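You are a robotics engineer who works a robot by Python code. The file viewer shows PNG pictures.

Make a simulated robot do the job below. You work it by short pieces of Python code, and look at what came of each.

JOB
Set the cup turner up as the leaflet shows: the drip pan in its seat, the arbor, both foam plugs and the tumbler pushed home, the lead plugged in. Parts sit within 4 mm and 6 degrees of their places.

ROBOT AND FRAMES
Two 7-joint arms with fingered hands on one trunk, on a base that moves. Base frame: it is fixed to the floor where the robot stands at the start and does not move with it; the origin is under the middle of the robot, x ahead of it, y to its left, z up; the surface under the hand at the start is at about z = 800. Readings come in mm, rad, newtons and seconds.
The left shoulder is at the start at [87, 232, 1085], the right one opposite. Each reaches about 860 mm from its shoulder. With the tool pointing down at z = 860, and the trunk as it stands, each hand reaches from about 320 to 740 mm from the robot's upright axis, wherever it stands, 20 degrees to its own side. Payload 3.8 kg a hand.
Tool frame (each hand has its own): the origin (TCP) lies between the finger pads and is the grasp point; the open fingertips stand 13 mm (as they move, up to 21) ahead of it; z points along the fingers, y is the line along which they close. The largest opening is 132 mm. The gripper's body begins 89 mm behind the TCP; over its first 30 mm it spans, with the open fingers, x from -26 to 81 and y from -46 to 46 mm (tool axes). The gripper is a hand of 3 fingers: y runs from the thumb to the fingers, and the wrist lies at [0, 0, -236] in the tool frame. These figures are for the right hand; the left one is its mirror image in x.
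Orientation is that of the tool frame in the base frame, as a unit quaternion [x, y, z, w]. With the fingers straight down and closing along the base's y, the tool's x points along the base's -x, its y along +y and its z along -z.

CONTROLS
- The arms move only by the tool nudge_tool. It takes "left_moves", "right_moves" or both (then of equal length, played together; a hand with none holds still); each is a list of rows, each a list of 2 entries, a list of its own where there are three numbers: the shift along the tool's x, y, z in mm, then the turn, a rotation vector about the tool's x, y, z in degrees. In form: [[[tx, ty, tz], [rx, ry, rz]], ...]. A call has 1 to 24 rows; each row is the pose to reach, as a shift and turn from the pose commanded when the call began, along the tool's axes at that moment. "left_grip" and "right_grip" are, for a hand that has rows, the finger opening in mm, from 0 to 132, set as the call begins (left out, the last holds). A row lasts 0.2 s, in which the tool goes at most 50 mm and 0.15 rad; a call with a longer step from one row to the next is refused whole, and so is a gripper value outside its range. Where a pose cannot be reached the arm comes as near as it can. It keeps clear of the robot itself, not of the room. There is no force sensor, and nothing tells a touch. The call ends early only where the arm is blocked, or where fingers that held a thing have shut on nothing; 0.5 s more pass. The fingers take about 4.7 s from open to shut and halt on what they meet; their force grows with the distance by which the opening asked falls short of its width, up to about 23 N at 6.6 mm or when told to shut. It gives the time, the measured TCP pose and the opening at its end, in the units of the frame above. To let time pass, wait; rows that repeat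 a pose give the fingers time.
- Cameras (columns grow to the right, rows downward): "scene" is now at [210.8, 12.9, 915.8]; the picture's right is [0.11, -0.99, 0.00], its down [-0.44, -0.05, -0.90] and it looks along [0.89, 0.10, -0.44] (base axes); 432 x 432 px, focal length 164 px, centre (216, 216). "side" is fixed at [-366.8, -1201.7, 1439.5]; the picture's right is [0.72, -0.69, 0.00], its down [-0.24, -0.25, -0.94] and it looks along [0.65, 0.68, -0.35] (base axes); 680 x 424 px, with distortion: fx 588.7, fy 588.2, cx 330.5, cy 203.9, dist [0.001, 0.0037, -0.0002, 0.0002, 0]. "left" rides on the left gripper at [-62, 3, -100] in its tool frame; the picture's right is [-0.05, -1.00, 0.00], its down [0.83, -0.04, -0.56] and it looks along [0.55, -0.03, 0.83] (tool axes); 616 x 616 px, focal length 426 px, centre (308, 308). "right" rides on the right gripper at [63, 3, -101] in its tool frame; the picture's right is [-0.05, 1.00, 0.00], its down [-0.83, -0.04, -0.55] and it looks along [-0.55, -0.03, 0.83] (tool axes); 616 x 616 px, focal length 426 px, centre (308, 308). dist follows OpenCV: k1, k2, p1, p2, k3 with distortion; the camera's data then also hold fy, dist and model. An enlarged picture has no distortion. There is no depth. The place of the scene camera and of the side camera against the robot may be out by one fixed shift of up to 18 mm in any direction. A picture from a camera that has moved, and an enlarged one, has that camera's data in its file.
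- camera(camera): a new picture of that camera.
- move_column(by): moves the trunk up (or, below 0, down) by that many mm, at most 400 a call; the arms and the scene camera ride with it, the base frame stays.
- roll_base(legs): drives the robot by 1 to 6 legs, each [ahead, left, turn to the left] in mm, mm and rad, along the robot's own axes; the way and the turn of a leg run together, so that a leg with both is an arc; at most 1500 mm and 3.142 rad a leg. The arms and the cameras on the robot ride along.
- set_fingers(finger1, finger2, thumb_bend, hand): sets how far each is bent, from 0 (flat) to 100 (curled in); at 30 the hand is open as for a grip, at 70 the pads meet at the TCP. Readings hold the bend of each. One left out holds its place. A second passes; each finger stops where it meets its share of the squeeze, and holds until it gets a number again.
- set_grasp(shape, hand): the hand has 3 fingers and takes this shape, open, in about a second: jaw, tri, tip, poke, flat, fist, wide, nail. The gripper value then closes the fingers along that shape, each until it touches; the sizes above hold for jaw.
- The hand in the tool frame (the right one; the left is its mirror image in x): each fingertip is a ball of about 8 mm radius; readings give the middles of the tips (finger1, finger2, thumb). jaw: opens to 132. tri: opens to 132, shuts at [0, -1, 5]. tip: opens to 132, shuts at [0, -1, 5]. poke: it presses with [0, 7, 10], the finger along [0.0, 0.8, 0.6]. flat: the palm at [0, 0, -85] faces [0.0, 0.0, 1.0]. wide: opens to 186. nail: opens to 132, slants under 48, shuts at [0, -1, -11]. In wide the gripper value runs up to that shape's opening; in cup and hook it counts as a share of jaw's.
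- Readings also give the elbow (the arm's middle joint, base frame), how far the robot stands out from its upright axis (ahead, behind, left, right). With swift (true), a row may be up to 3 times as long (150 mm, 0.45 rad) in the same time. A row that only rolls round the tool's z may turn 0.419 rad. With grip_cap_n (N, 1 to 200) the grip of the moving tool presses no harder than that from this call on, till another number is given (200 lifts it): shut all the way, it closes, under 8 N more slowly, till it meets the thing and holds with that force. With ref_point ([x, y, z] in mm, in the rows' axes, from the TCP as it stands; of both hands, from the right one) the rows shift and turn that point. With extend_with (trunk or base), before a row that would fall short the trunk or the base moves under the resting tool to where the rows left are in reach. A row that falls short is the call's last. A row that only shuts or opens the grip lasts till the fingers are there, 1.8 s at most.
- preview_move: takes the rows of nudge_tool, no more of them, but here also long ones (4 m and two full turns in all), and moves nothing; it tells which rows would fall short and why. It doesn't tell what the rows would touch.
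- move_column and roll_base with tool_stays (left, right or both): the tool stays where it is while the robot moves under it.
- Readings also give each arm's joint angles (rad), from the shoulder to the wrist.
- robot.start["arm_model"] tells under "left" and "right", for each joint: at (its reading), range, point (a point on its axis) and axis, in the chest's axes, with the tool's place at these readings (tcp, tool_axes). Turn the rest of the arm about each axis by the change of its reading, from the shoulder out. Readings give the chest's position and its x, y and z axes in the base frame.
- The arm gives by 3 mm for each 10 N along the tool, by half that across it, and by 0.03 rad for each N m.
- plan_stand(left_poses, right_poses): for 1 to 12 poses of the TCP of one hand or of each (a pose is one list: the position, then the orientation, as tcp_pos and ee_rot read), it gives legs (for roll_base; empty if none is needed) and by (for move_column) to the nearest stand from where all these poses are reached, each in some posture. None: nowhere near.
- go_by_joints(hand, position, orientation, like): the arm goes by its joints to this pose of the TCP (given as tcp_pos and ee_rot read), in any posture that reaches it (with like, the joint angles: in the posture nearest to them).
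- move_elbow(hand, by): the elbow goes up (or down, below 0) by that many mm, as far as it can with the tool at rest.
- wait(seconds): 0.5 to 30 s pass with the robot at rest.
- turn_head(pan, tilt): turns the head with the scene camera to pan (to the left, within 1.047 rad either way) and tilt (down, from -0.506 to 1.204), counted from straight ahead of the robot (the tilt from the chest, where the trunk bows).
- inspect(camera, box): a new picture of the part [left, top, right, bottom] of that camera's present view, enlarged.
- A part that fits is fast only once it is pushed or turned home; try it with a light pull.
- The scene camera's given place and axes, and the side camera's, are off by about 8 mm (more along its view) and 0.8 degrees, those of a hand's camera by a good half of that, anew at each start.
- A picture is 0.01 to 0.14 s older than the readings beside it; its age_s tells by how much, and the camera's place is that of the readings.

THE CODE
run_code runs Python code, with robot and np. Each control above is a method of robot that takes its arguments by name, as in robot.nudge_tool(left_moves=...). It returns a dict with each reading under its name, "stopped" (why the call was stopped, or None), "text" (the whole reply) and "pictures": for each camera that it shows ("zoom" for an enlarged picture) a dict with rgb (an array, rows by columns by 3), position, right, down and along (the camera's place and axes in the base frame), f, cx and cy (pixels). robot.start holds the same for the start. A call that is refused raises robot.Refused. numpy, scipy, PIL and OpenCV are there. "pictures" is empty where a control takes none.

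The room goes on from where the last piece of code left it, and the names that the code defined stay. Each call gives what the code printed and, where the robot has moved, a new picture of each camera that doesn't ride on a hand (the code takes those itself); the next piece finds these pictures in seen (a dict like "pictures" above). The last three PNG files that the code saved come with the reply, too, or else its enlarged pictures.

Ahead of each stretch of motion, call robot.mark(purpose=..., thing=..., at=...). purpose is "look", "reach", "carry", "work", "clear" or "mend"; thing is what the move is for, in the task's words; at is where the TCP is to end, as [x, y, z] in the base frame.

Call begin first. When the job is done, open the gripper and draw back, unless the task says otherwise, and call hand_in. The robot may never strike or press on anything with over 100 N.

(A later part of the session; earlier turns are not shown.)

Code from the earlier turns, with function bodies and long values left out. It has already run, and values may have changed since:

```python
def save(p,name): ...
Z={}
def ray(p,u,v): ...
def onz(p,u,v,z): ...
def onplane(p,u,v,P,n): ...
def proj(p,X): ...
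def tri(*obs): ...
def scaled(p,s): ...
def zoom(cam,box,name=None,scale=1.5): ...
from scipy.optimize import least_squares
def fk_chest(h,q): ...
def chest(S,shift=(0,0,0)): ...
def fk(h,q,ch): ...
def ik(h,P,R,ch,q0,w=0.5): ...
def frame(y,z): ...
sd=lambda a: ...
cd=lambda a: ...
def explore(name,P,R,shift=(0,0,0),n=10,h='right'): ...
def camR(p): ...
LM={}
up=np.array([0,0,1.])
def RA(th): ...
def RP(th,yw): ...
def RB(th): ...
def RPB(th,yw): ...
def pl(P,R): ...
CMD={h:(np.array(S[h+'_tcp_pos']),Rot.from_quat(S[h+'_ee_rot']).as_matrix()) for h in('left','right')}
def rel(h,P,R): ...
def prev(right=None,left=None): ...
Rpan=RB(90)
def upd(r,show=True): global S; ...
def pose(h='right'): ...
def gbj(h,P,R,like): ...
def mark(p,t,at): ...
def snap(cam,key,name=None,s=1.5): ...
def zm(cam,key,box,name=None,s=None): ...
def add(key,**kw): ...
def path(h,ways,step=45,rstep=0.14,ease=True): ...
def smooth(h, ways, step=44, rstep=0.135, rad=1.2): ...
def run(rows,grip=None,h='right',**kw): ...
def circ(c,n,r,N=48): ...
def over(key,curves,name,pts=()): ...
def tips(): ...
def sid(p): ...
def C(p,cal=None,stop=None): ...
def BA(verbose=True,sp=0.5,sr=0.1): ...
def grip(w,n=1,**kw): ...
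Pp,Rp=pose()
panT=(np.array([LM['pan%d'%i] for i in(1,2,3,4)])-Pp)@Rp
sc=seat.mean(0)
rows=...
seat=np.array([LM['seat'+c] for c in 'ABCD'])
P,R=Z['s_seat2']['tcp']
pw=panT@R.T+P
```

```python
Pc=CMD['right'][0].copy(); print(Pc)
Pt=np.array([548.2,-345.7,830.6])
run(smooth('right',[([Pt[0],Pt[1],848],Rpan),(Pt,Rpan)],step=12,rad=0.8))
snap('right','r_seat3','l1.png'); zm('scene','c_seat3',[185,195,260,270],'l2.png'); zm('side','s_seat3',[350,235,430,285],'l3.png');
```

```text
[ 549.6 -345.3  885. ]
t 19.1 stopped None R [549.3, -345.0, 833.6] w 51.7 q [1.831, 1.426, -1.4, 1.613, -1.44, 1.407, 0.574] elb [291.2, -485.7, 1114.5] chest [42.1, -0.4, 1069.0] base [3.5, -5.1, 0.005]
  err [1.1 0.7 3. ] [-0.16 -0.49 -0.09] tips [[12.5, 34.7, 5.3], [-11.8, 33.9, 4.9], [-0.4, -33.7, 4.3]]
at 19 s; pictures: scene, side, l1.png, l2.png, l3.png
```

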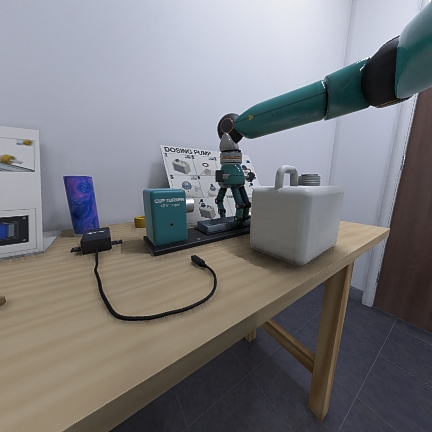

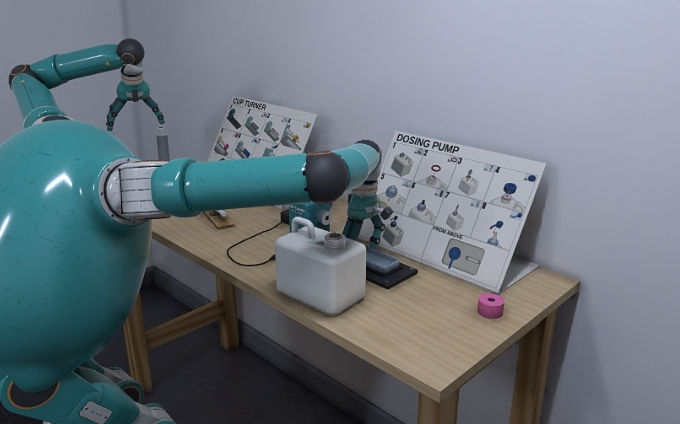

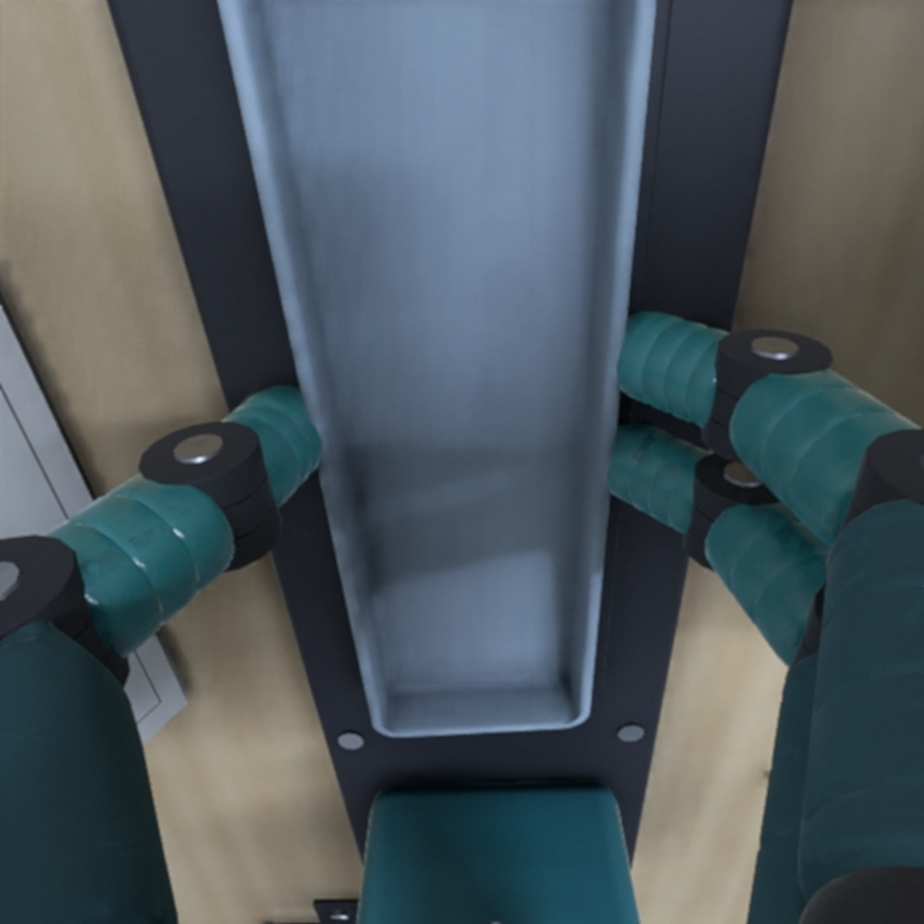

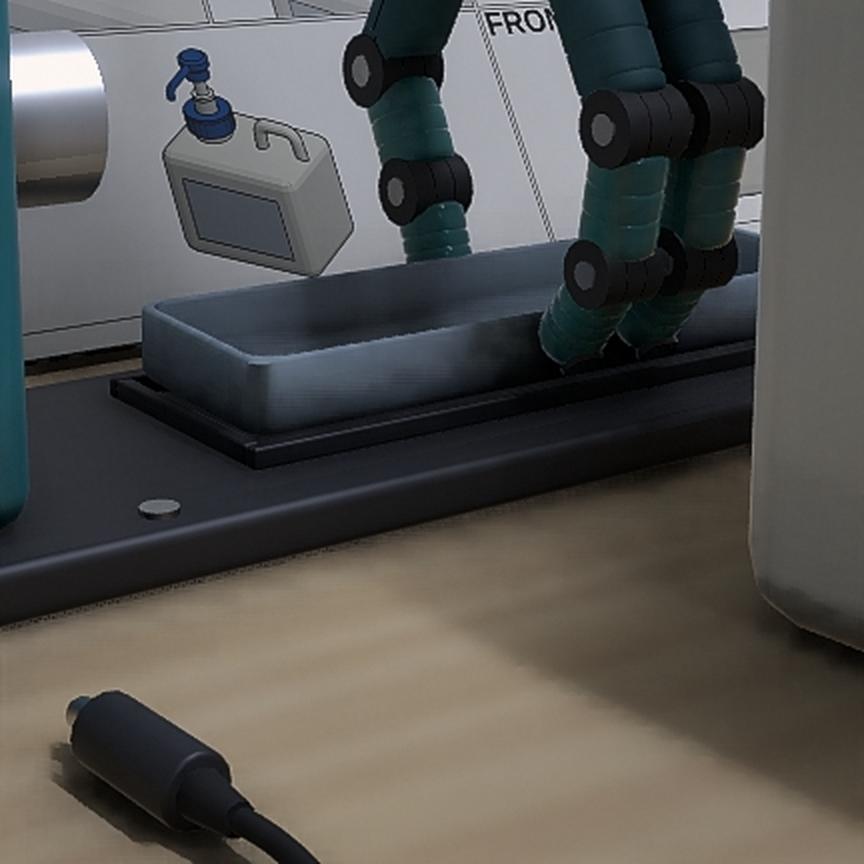

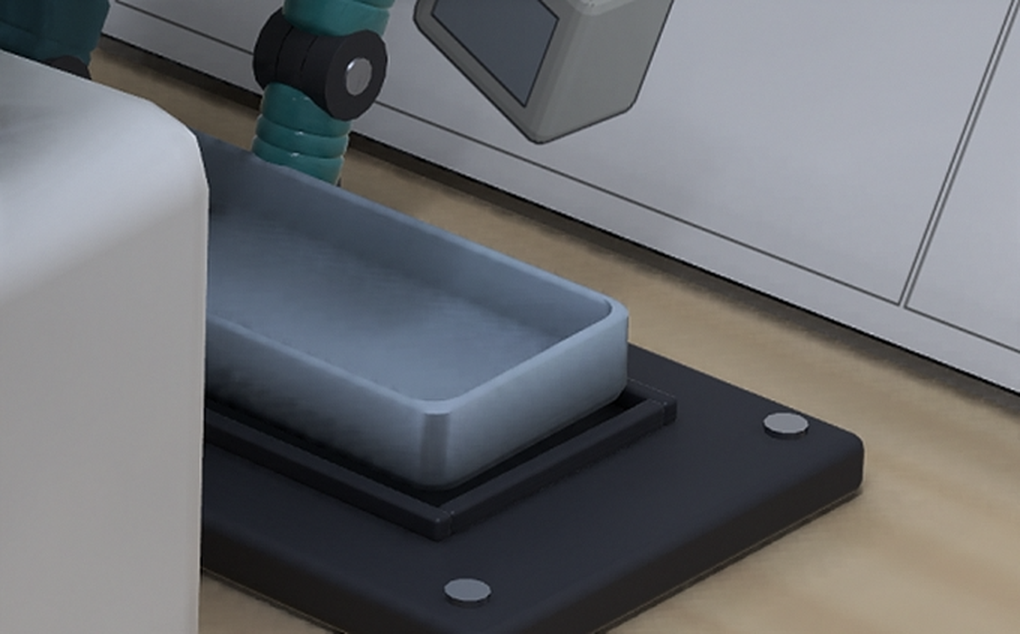

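```python
zm('right','k3',[205,376,445,616],'l1.png')
P,R=pose(); pw=panT@R.T+P; print(pw.mean(0))
p=C('r_seat3'); a=onz(p,351,741,814); b=onz(p,630.5,734,814); print(a,b,(a+b)/2,LM['screw1'])
a=onz(p,374,738,832.3); b=onz(p,591,730,832.3); print(a,b,(a+b)/2)
over('s_seat3',[pw[[0,1,2,3,0]],seat[[0,1,2,3,0]],pw[[0,1,2,3,0]]-[0,0,16.5]],'l2.png');over('c_seat3',[pw[[0,1,2,3,0]],seat[[0,1,2,3,0]],pw[[0,1,2,3,0]]-[0,0,16.5]],'l3.png')
```

```text
[ 550.07 -343.89  832.29]
[ 591.27 -216.39  814.  ] [ 499.9  -218.59  814.  ] [ 545.59 -217.49  814.  ] [ 500.36 -221.25  814.  ]
[ 578.2  -246.18  832.3 ] [ 518.03 -248.8   832.3 ] [ 548.11 -247.49  832.3 ]
at 19 s; pictures: l1.png, l2.png, l3.png
```

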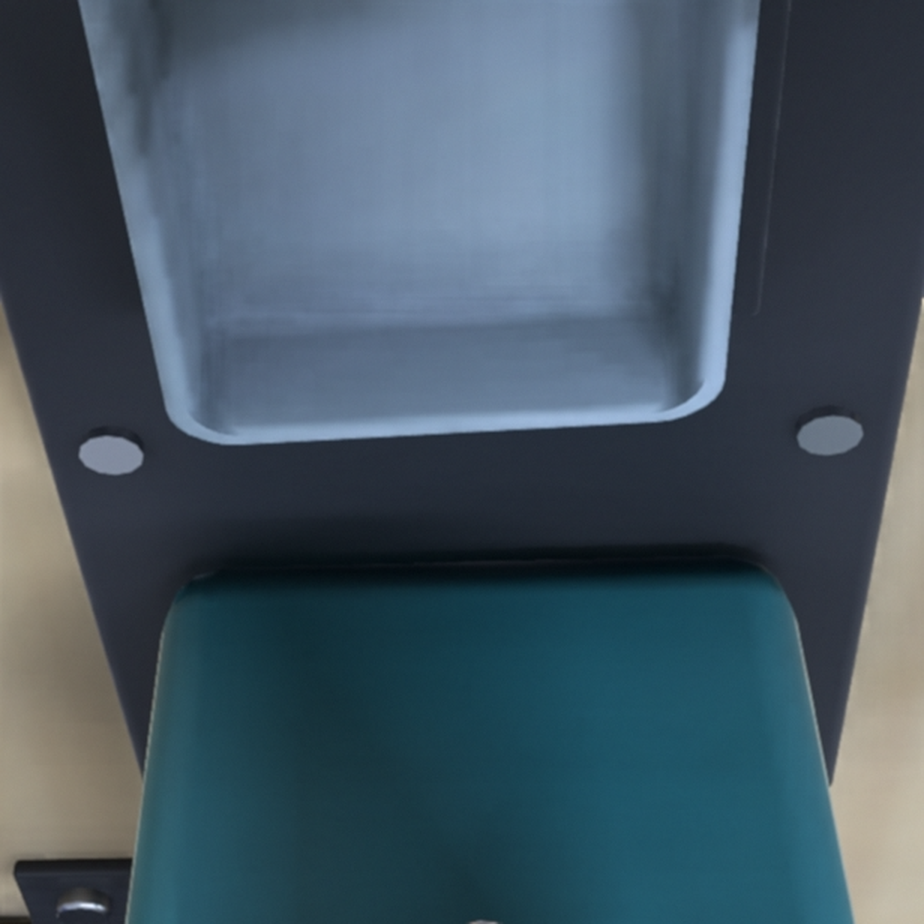

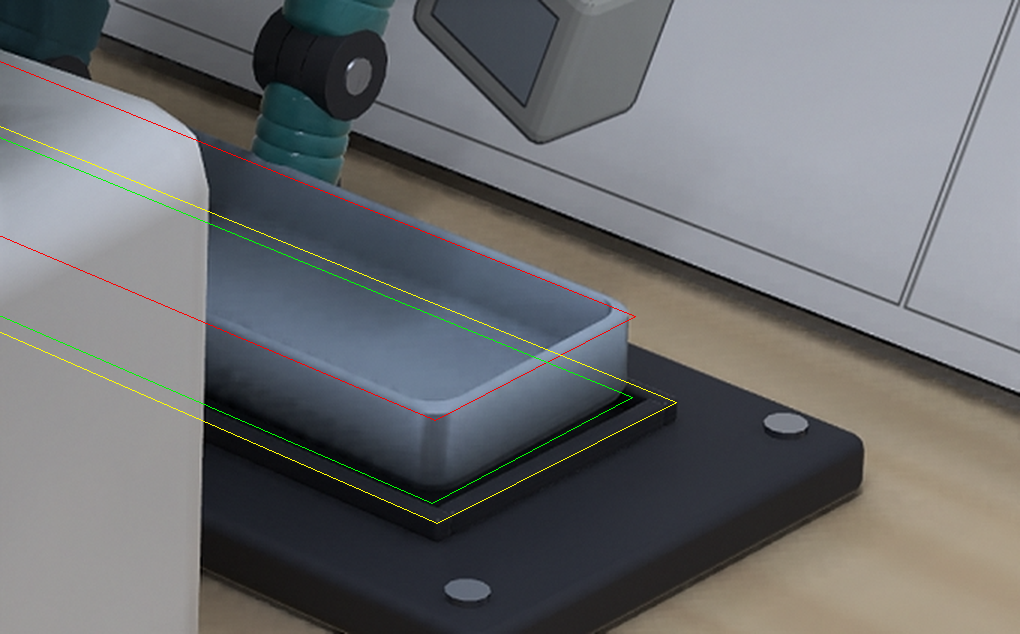

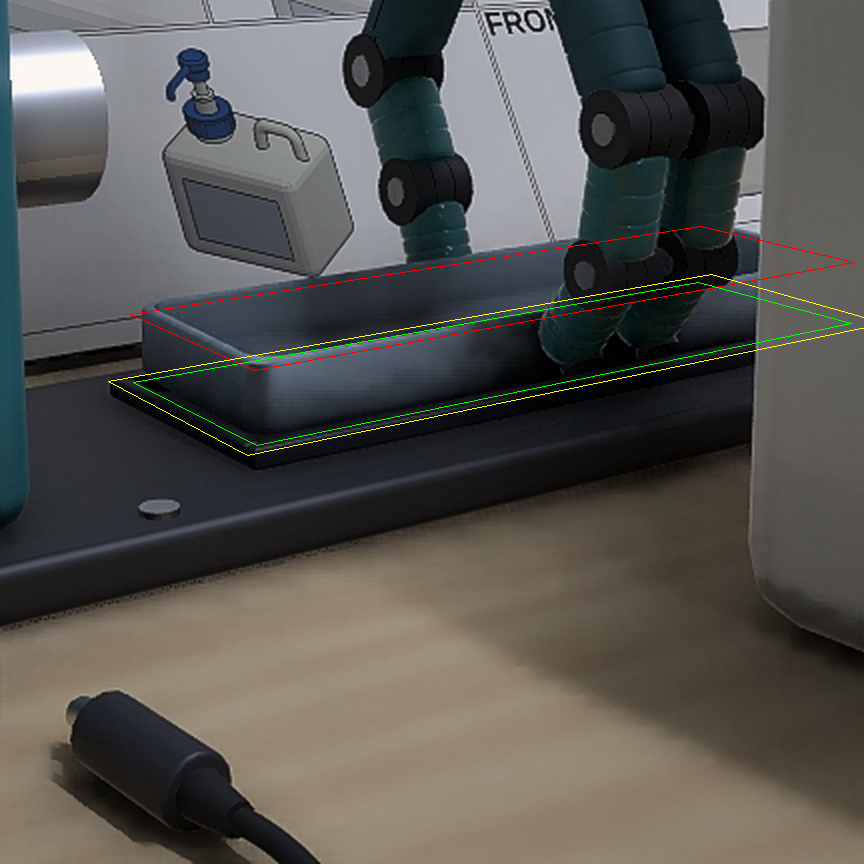

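```python
mark('mend','drip pan',[546.8,-346.3,831])
run([(np.array([548.0,-345.7,836]),Rpan),(np.array([546.8,-346.3,836.5]),Rpan)])
snap('right','r_seat4'); zm('right','k4',[205,376,445,616],'l1.png'); zm('scene','c_seat4',[185,195,260,270]); zm('side','s_seat4',[350,235,430,285]);
P,R=pose(); pw=panT@R.T+P; print(pw.mean(0))
over('s_seat4',[pw[[0,1,2,3,0]],seat[[0,1,2,3,0]]],'l2.png');over('c_seat4',[pw[[0,1,2,3,0]],seat[[0,1,2,3,0]]],'l3.png')
```

```text
t 19.8 stopped None R [547.1, -346.8, 835.8] w 51.8 q [1.833, 1.429, -1.396, 1.618, -1.436, 1.417, 0.574] elb [289.0, -485.7, 1112.7] chest [42.7, -0.8, 1068.6] base [3.5, -5.1, 0.005]
  err [ 0.3 -0.5 -0.7] [-0.08 -0.24 -0.09] tips [[11.9, 34.9, 6.0], [-12.5, 33.2, 5.7], [-0.4, -33.7, 4.3]]
[ 547.87 -345.68  834.49]
at 20 s; pictures: scene, side, l1.png, l2.png, l3.png
```

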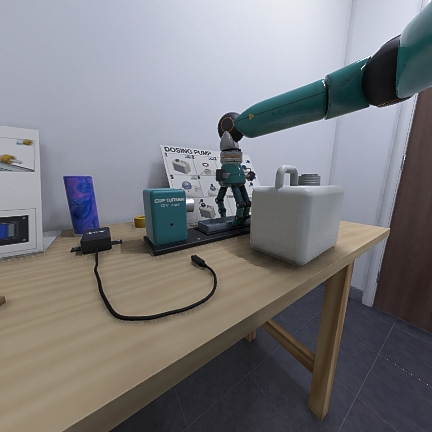

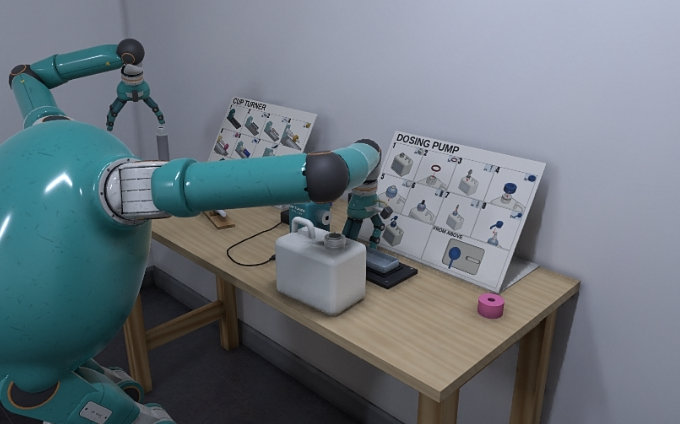

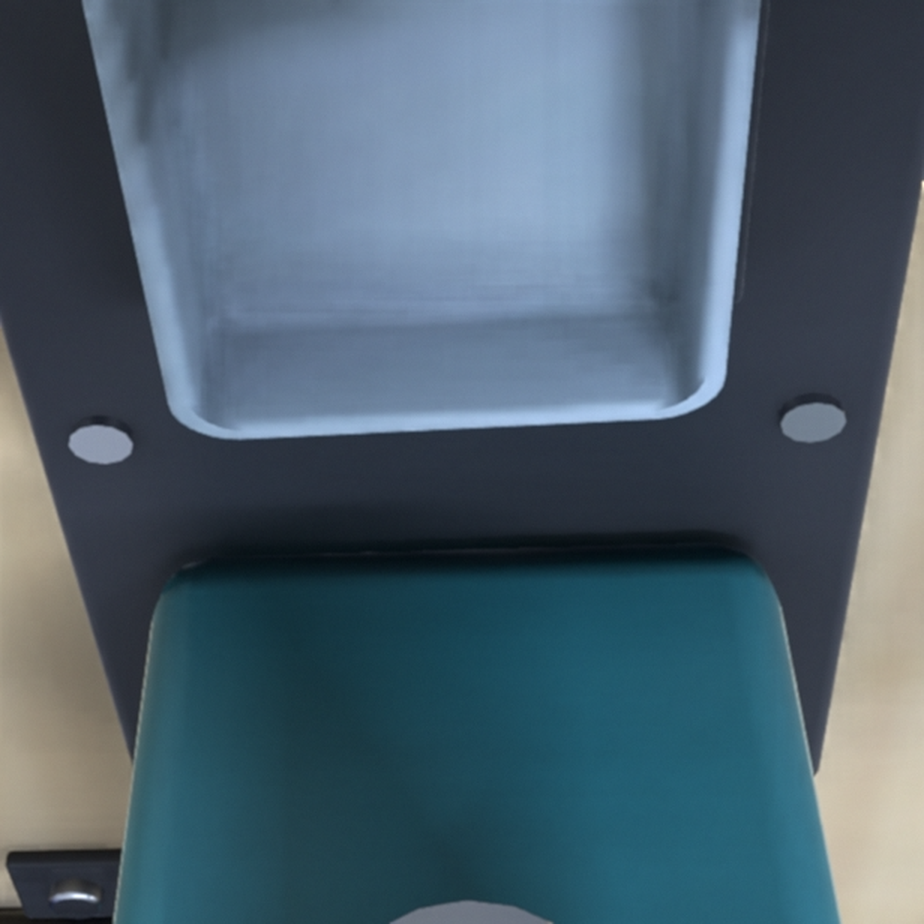

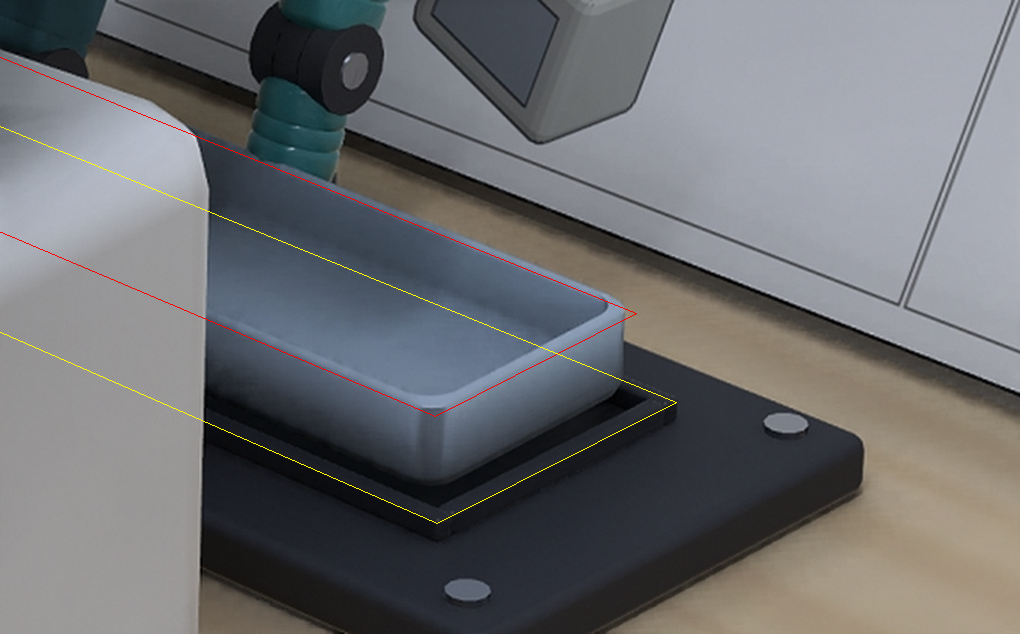

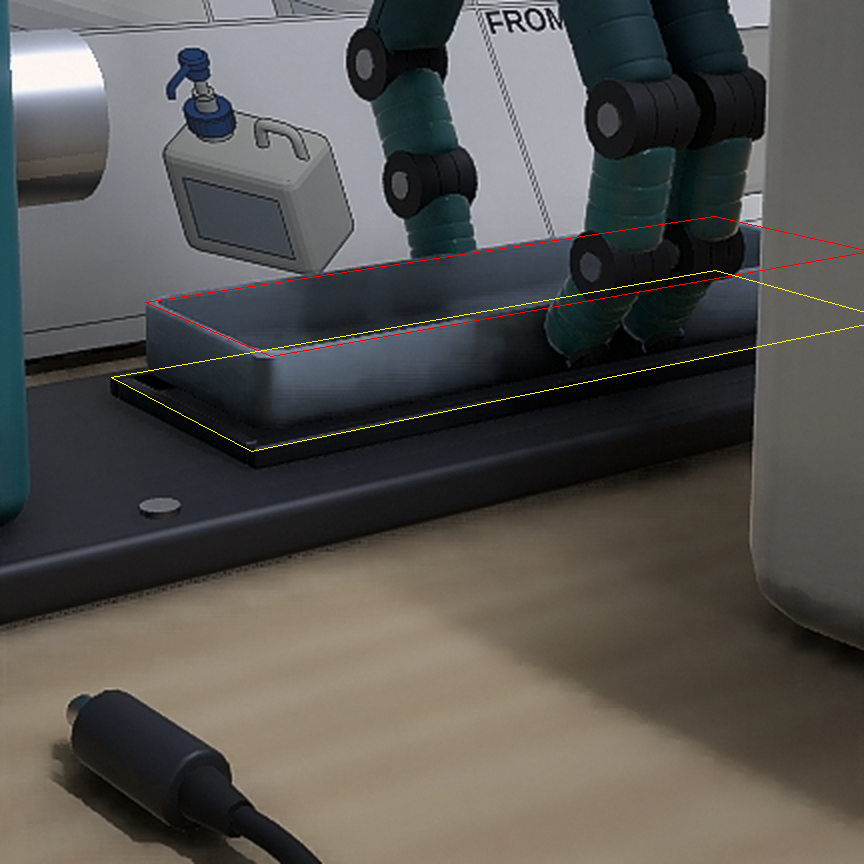

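```python
mark('carry','drip pan',[546.6,-346.6,831])
run([(np.array([546.6,-346.6,833.5]),Rpan),(np.array([546.6,-346.6,830.8]),Rpan)])
zm('right','k5',[205,376,445,616],'l1.png'); zm('scene','c_seat5',[185,195,260,270],'l2.png'); zm('side','s_seat5',[350,235,430,285],'l3.png');
```

```text
t 20.5 stopped None R [547.3, -347.1, 831.7] w 51.8 q [1.824, 1.428, -1.4, 1.62, -1.442, 1.407, 0.578] elb [287.7, -486.9, 1109.3] chest [42.8, -0.8, 1068.6] base [3.5, -5.1, 0.005]
  err [ 0.7 -0.5  0.9] [-0.08 -0.24 -0.09] tips [[11.9, 34.9, 6.0], [-12.5, 33.2, 5.7], [-0.4, -33.7, 4.3]]
at 21 s; pictures: scene, side, l1.png, l2.png, l3.png
```

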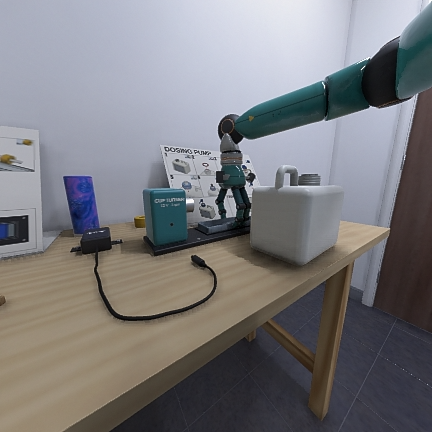

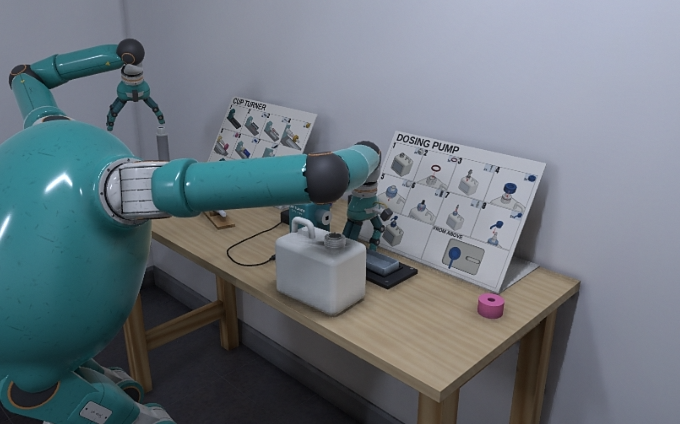

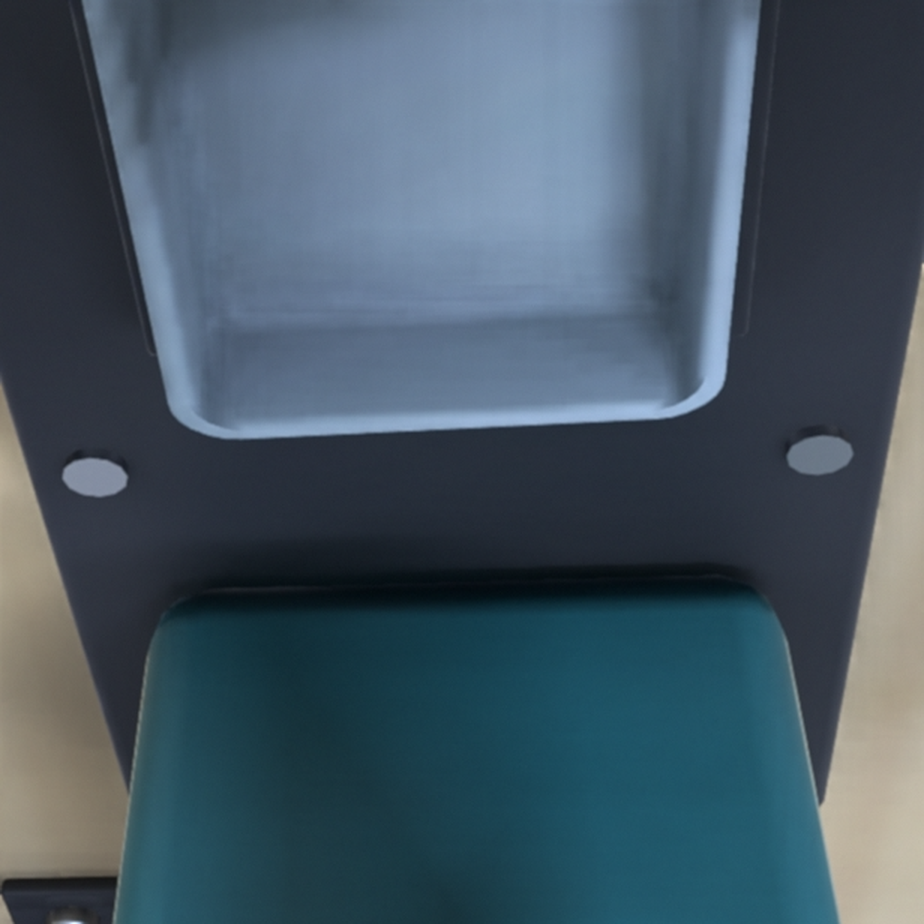

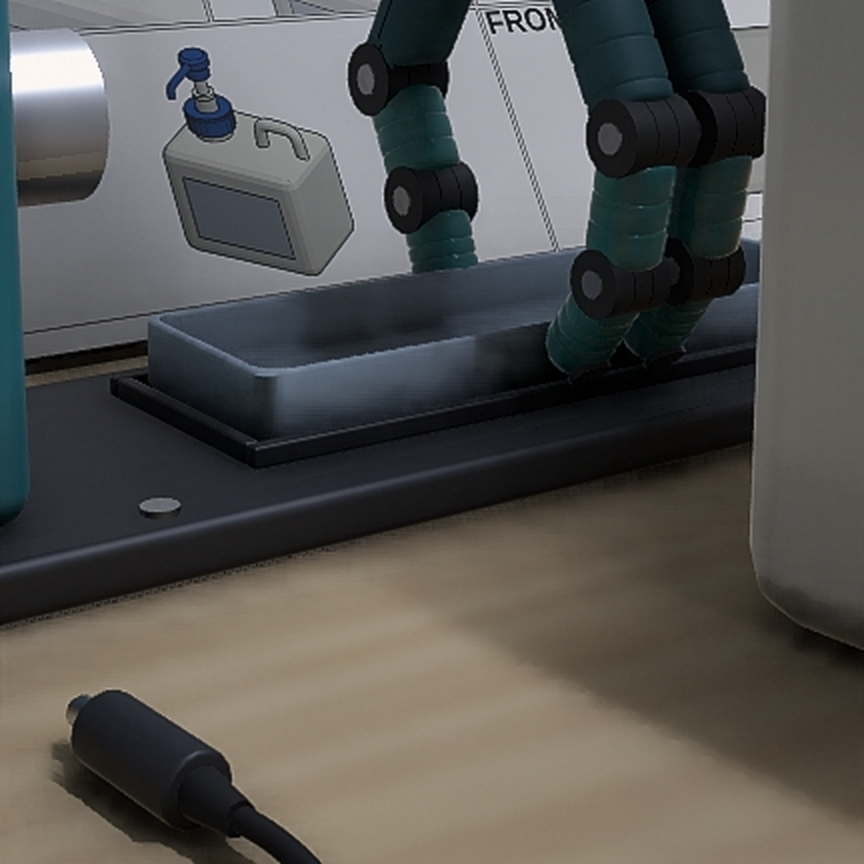

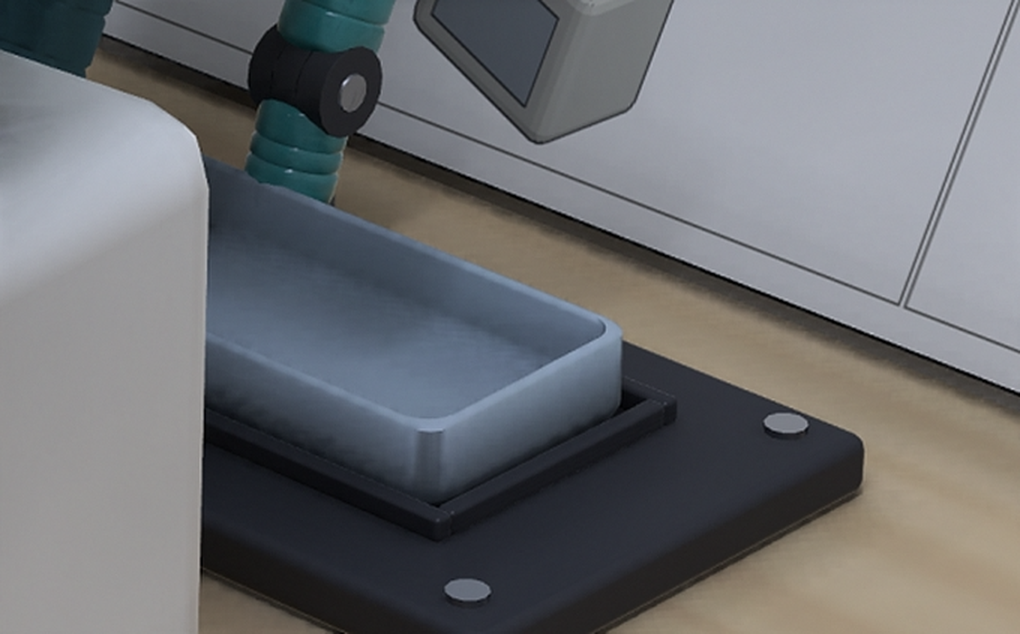

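```python
add('k5',screw1=(820,454),screw4=(95,477)); add('k4',screw1=(813,422.5),screw4=(101,443.5))
a1=tri((C('arb'),566,411),(C('s_arb'),630,284),(C('m3'),221,473)); a2=tri((C('arb'),266,376),(C('s_arb'),527,177),(C('m3'),153,718))
e1=tri((C('l_arb'),544,191),(C('m3'),122,897));e2=tri((C('l_arb'),622,188),(C('m3'),85,893))
print(LM['atip'],a1,a2,e1,e2)
aend=(e1[0]+e2[0])/2-[0,0,5]; ad=aend-LM['atip']; print(np.linalg.norm(ad)); ad/=np.linalg.norm(ad); print(ad*100)
adh=ad*[1,1,0]; adh/=np.linalg.norm(adh)
Rarb=frame(np.cross(up,adh),[0,0,-1]); Pa=LM['atip']+117*ad; print(Pa,Rarb)
Pc=CMD['right'][0].copy()
mark('clear','drip pan',Pc+[0,0,130])
grip(66)
zm('scene','c_seat6',[185,195,260,270],'l2.png')
rows=smooth('right',[(Pc+[0,0,135],Rpan),([520,-80,965],Rpan),([Pa[0],Pa[1],925],Rarb),([Pa[0],Pa[1],880],Rarb)],rad=1.0); print(len(rows)); prev(rows)
mark('reach','arbor',Pa+[0,0,4])
run(rows,grip=60)
snap('right','r_arb','l1.png');
```

```text
[438.76  74.85 835.41] (array([451.76, 118.92, 834.47]), [0.7, 0.9, 0.3]) (array([475.6 , 207.9 , 834.44]), [1.0, 1.4, 0.6]) (array([490.04, 279.71, 838.89]), [0.5, 0.5]) (array([499.6 , 277.16, 839.05]), [0.3, 0.3])
211.16252986734267
[26.55 96.41 -0.68]
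[469.82 187.65 834.61] [[-0.27 -0.96  0.  ]
 [-0.96  0.27  0.  ]
 [-0.    0.   -1.  ]]
t 21.7 stopped None R [547.2, -347.2, 831.7] w 65.5 q [1.824, 1.428, -1.4, 1.62, -1.44, 1.407, 0.578] elb [287.7, -486.9, 1109.3] chest [42.8, -0.8, 1068.6] base [3.5, -5.1, 0.005]
  err [ 0.6 -0.6  0.9] [-0.08 -0.24 -0.09] tips [[11.9, 40.7, 5.7], [-12.5, 42.0, 6.3], [-0.1, -41.8, 4.6]]
19
every row is in reach
right fingertips at the last pose, as now bent (base frame): [[427.0, 187.0, 874.0], [433.0, 210.0, 874.0], [510.0, 176.0, 876.0]]
t 25.9 stopped None R [468.4, 186.6, 879.0] w 59.7 q [2.262, 0.147, -1.415, 1.038, -1.374, 1.527, 1.635] elb [378.5, -98.8, 1124.7] chest [42.8, -0.7, 1068.4] base [3.5, -5.1, 0.005]
  err [-1.42 -1.05 -1.  ] [0.   0.   0.03] tips [[11.8, 37.7, 4.5], [-12.2, 37.9, 5.3], [-0.4, -38.9, 4.9]]
at 26 s; pictures: scene, side, l2.png, l1.png
```

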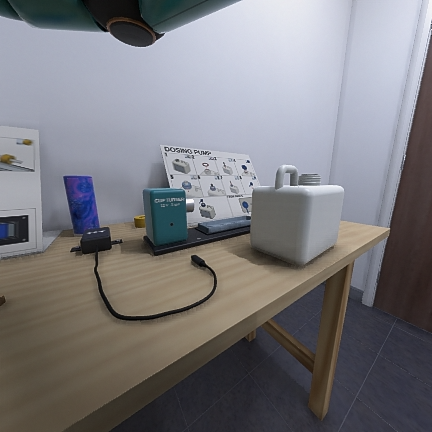

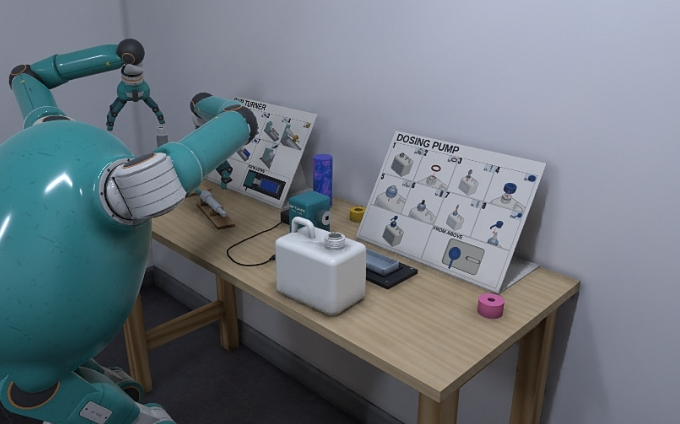

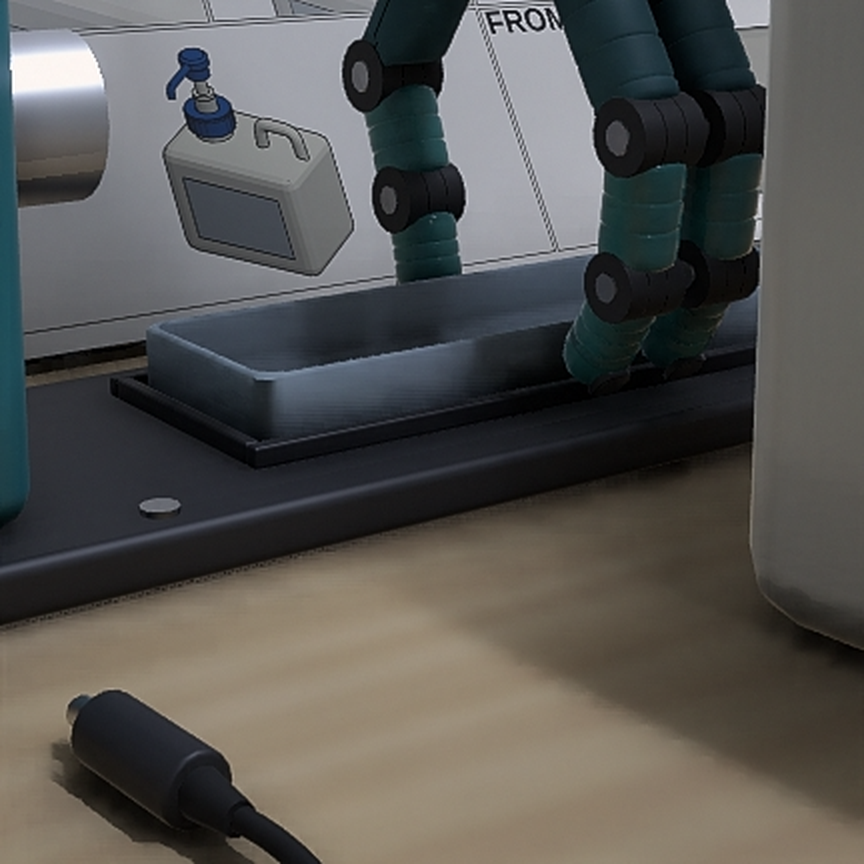

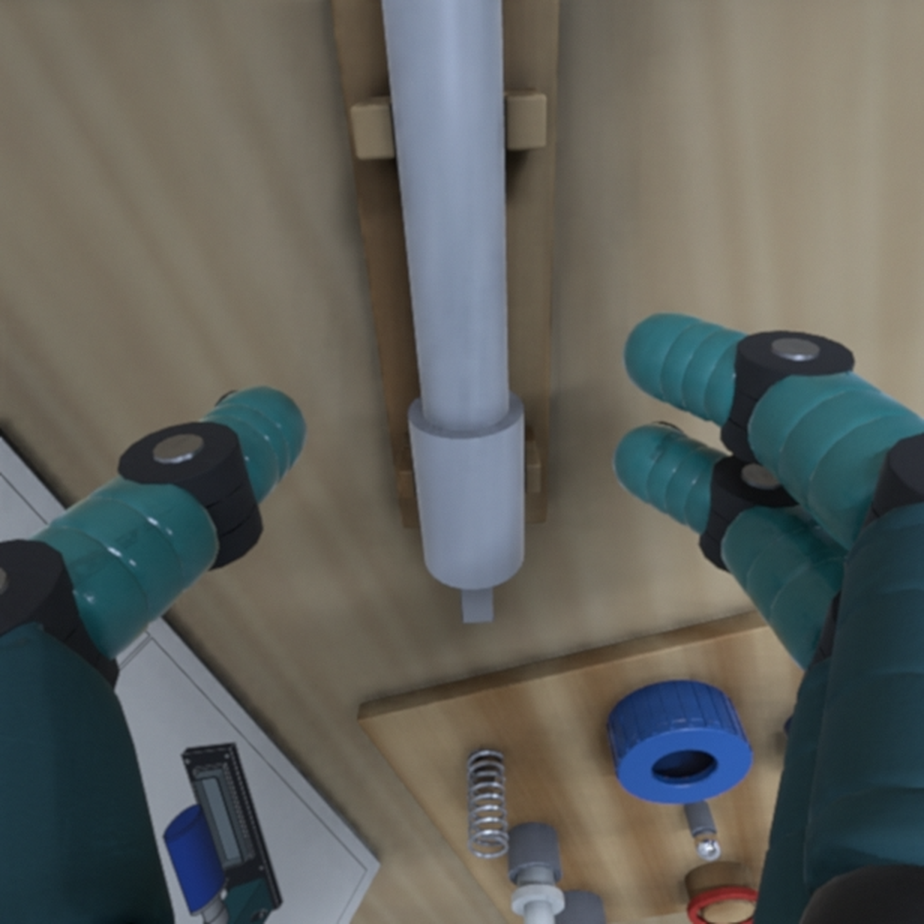

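```python
from scipy.ndimage import gaussian_filter, map_coordinates
def grad(p):
    if '_g' not in p:
        im=np.asarray(p['rgb']).astype(np.float32)
        p['_g']=(np.stack([gaussian_filter(im[...,c],1.3,order=(0,1)) for c in range(3)]),np.stack([gaussian_filter(im[...,c],1.3,order=(1,0)) for c in range(3)]))
    return p['_g']
def edge(key,uv,n,w=6):
    gx,gy=grad(Z[key]); n=np.array(n,float)/np.linalg.norm(n); t=np.arange(-w,w+.01,0.25); tt=np.array([-n[1],n[0]]); m=0
    for o in(-2,0,2):
        U=uv[0]-.5+t*n[0]+o*tt[0];V=uv[1]-.5+t*n[1]+o*tt[1]
        m=m+np.array([map_coordinates(gx[c],[V,U],order=1)*n[0]+map_coordinates(gy[c],[V,U],order=1)*n[1] for c in range(3)])/3
    m=gaussian_filter(np.linalg.norm(m,axis=0),2); i=np.argmax(m); return np.array(uv)+t[i]*n,m[i]
def sil(cam,a,d,r,s0,s1,n=6):
    v=cam-a; v=v-d*(v@d); D=np.linalg.norm(v); v/=D; w=np.cross(d,v); c=min(r/D,0.99); s=np.sqrt(1-c*c)
    S_=np.linspace(s0,s1,n)[:,None]*d
    return [a+r*(c*v+s*w)+S_,a+r*(c*v-s*w)+S_]
def arc(cam,a,d,r,s,t0,t1,n=9):
    # angle 0 faces the camera
    v=cam-a; v=v-d*(v@d); v/=np.linalg.norm(v); w=np.cross(d,v); t=np.radians(np.linspace(t0,t1,n))
    return [a+s*d+r*(np.outer(np.cos(t),v)+np.outer(np.sin(t),w))]
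def fit(model,x0,keys,ws=(10,5,3),prior=None,extra=None,thr=1.0,cams=None):
    x=np.array(x0,float); cs=cams or {k:C(k) for k in keys}
    for w in ws:
        T=[]
        for k in keys:
            p=cs[k]; E=[];N=[];W=[]
            for c in model(x,k,p['position']):
                uv=proj(p,c); tg=np.gradient(uv,axis=0); nn=np.c_[-tg[:,1],tg[:,0]]; nn/=np.linalg.norm(nn,axis=1)[:,None]
                for X,u,n in zip(c,uv,nn):
                    H,Wd=p['rgb'].shape[:2]
                    if not(8<u[0]<Wd-8 and 8<u[1]<H-8): E.append(u);N.append(n);W.append(0);continue
                    e,m=edge(k,u,n,w); E.append(e);N.append(n);W.append((m>thr)*((X-p['position'])@p['along'])/p['f'])
            T.append((k,p,np.array(E),np.array(N),np.array(W)))
        def f(x,sep=False):
            r=[((proj(p,np.concatenate(model(x,k,p['position'])))-E)*N).sum(1)*W for k,p,E,N,W in T]
            if sep: return r
            if prior is not None: r.append(0.2*(x-np.array(x0))/np.array(prior))
            if extra: r.append(np.array(extra(x)))
            return np.concatenate(r)
        x=least_squares(f,x,loss='soft_l1',f_scale=0.2).x
    print('fit',x,{k:round(float(np.median(np.abs(r[t[4]>0]))),2) for k,r,t in zip(keys,f(x,True),T)})
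    return x
def show(model,x,k,name,extra=()): over(k,list(model(x,k,C(k)['position']))+list(extra),name)
def dirv(yw,pt): return np.array([-sd(yw)*cd(pt),cd(yw)*cd(pt),sd(pt)])
def arbm(x,k,cam):
    a=x[:3]; d=dirv(x[3],x[4]); L1,L2,L3,r1,r2,r3=x[5:11]
    o=[]
    if k!='l_arb':
        o+=sil(cam,a,d,r2,L1+25,L2-12)+arc(cam,a,d,r3,L2,-70,70)
        if k!='r_arb': o+=sil(cam,a,d,r1,6,L1-10)+arc(cam,a,d,r2,L1,-70,70)+arc(cam,a,d,r1-1.5,0,130,230,5)
    o+=sil(cam,a,d,r3,L2+3,L3-3)+arc(cam,a,d,r3,L3,-70,70)
    return o
xa=fit(arbm,np.r_[LM['atip'],15.4,-0.3,46,138.5,188,7.5,11.5,16],['r_arb','m3','l_arb','arb'],prior=[3]*3+[1,1,3,3,3,1,1,1])
show(arbm,xa,'r_arb','l1.png');show(arbm,xa,'m3','l2.png');show(arbm,xa,'arb','l3.png')
print(xa[:3]+117*dirv(xa[3],xa[4]))
xb=fit(arbm,xa,['r_arb'],prior=[3]*3+[1,.2]+[.01]*6);print(xb[:3]+117*dirv(xb[3],xb[4]))
```

```text
numpy/_core/fromnumeric.py:3860: RuntimeWarning: Mean of empty slice.
  return _methods._mean(a, axis=axis, dtype=dtype,
numpy/_core/_methods.py:144: RuntimeWarning: invalid value encountered in scalar divide
  ret = ret.dtype.type(ret / rcount)
fit [440.93  74.8  833.55  16.39   1.12  48.43 136.98 184.87   6.35  11.73  16.64] {'r_arb': 0.52, 'm3': 0.34, 'l_arb': nan, 'arb': 0.29}
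[407.93 187.02 835.85]
fit [443.99  75.25 832.89  17.45   1.14  48.43 136.98 184.87   6.35  11.73  16.64] {'r_arb': 0.42}
[408.91 186.85 835.22]
at 26 s; pictures: l1.png, l2.png, l3.png
```

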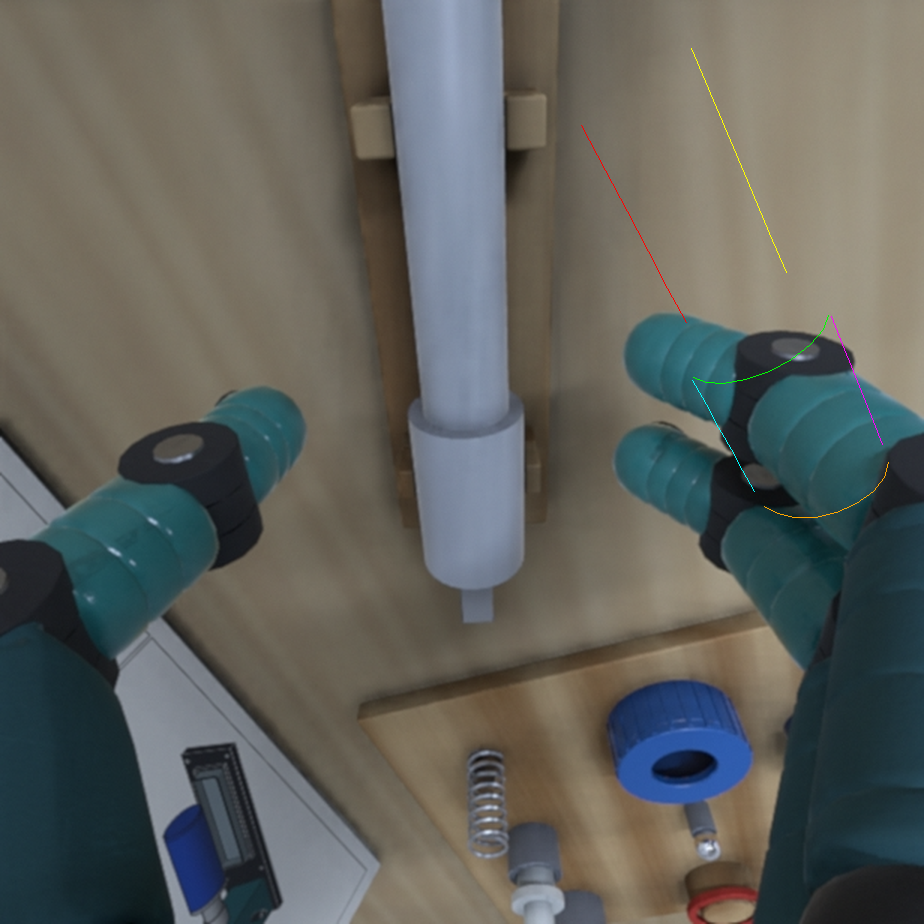

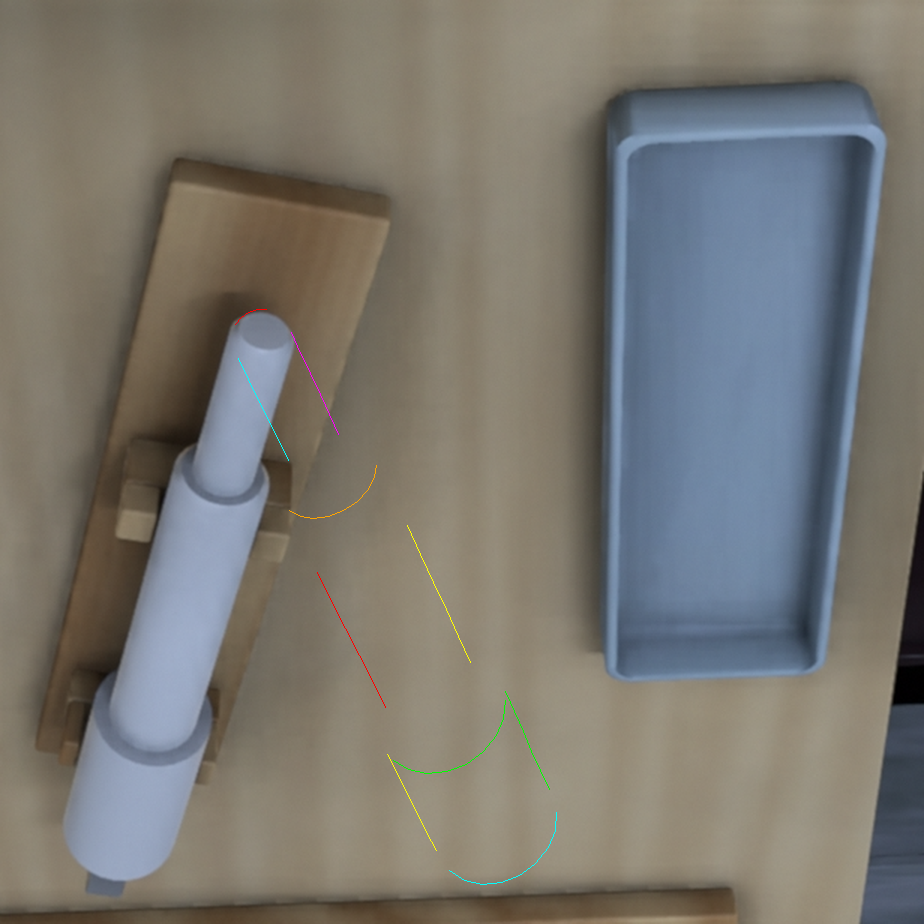

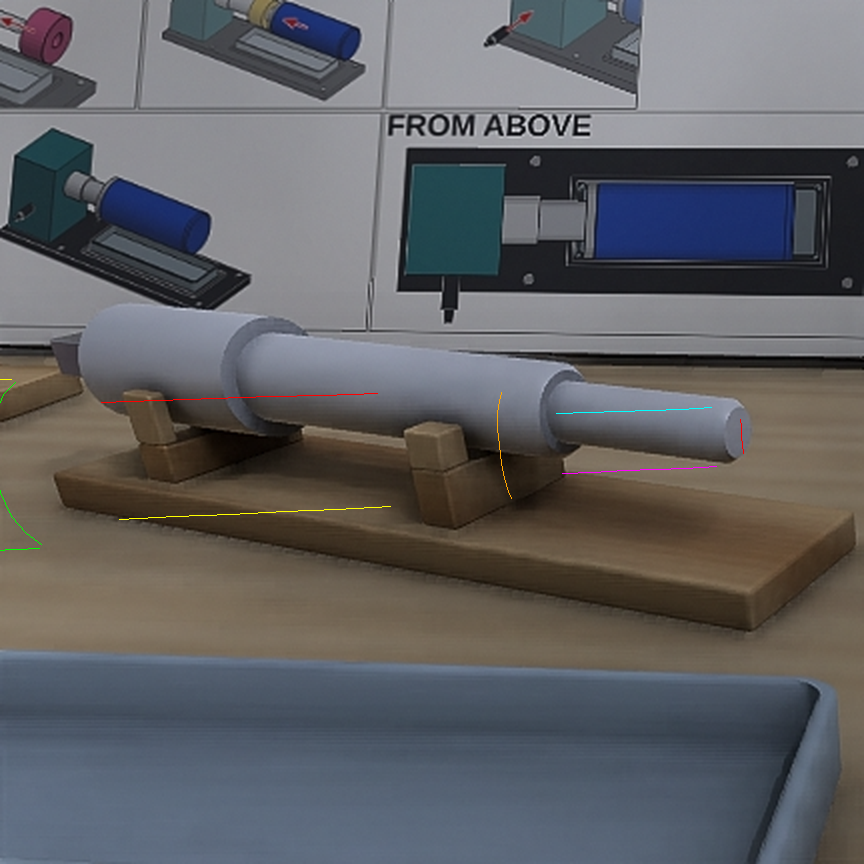

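```python
xa=fit(arbm,np.r_[LM['atip'],-15.4,-0.3,46,138.5,188,7.5,11.5,16],['r_arb','m3','l_arb','arb'],ws=(14,8,4),prior=[3]*3+[1,1,3,3,3,1,1,1])
show(arbm,xa,'r_arb','l1.png');show(arbm,xa,'l_arb','l2.png');show(arbm,xa,'arb','l3.png')
print(xa[:3]+117*dirv(xa[3],xa[4]))
xb=fit(arbm,xa,['r_arb'],prior=[3]*3+[1,.2]+[.01]*6);print(xb[:3]+117*dirv(xb[3],xb[4]))
```

```text
fit [439.04  75.03 835.24 -15.38  -0.23  42.86 135.08 186.11   7.08  11.07  15.03] {'r_arb': 0.66, 'm3': 0.16, 'l_arb': 0.2, 'arb': 0.18}
[470.06 187.84 834.78]
fit [438.63  72.37 837.61 -15.42  -0.62  42.86 135.09 186.1    7.08  11.07  15.03] {'r_arb': 0.07}
[469.74 185.16 836.34]
at 26 s; pictures: l1.png, l2.png, l3.png
```

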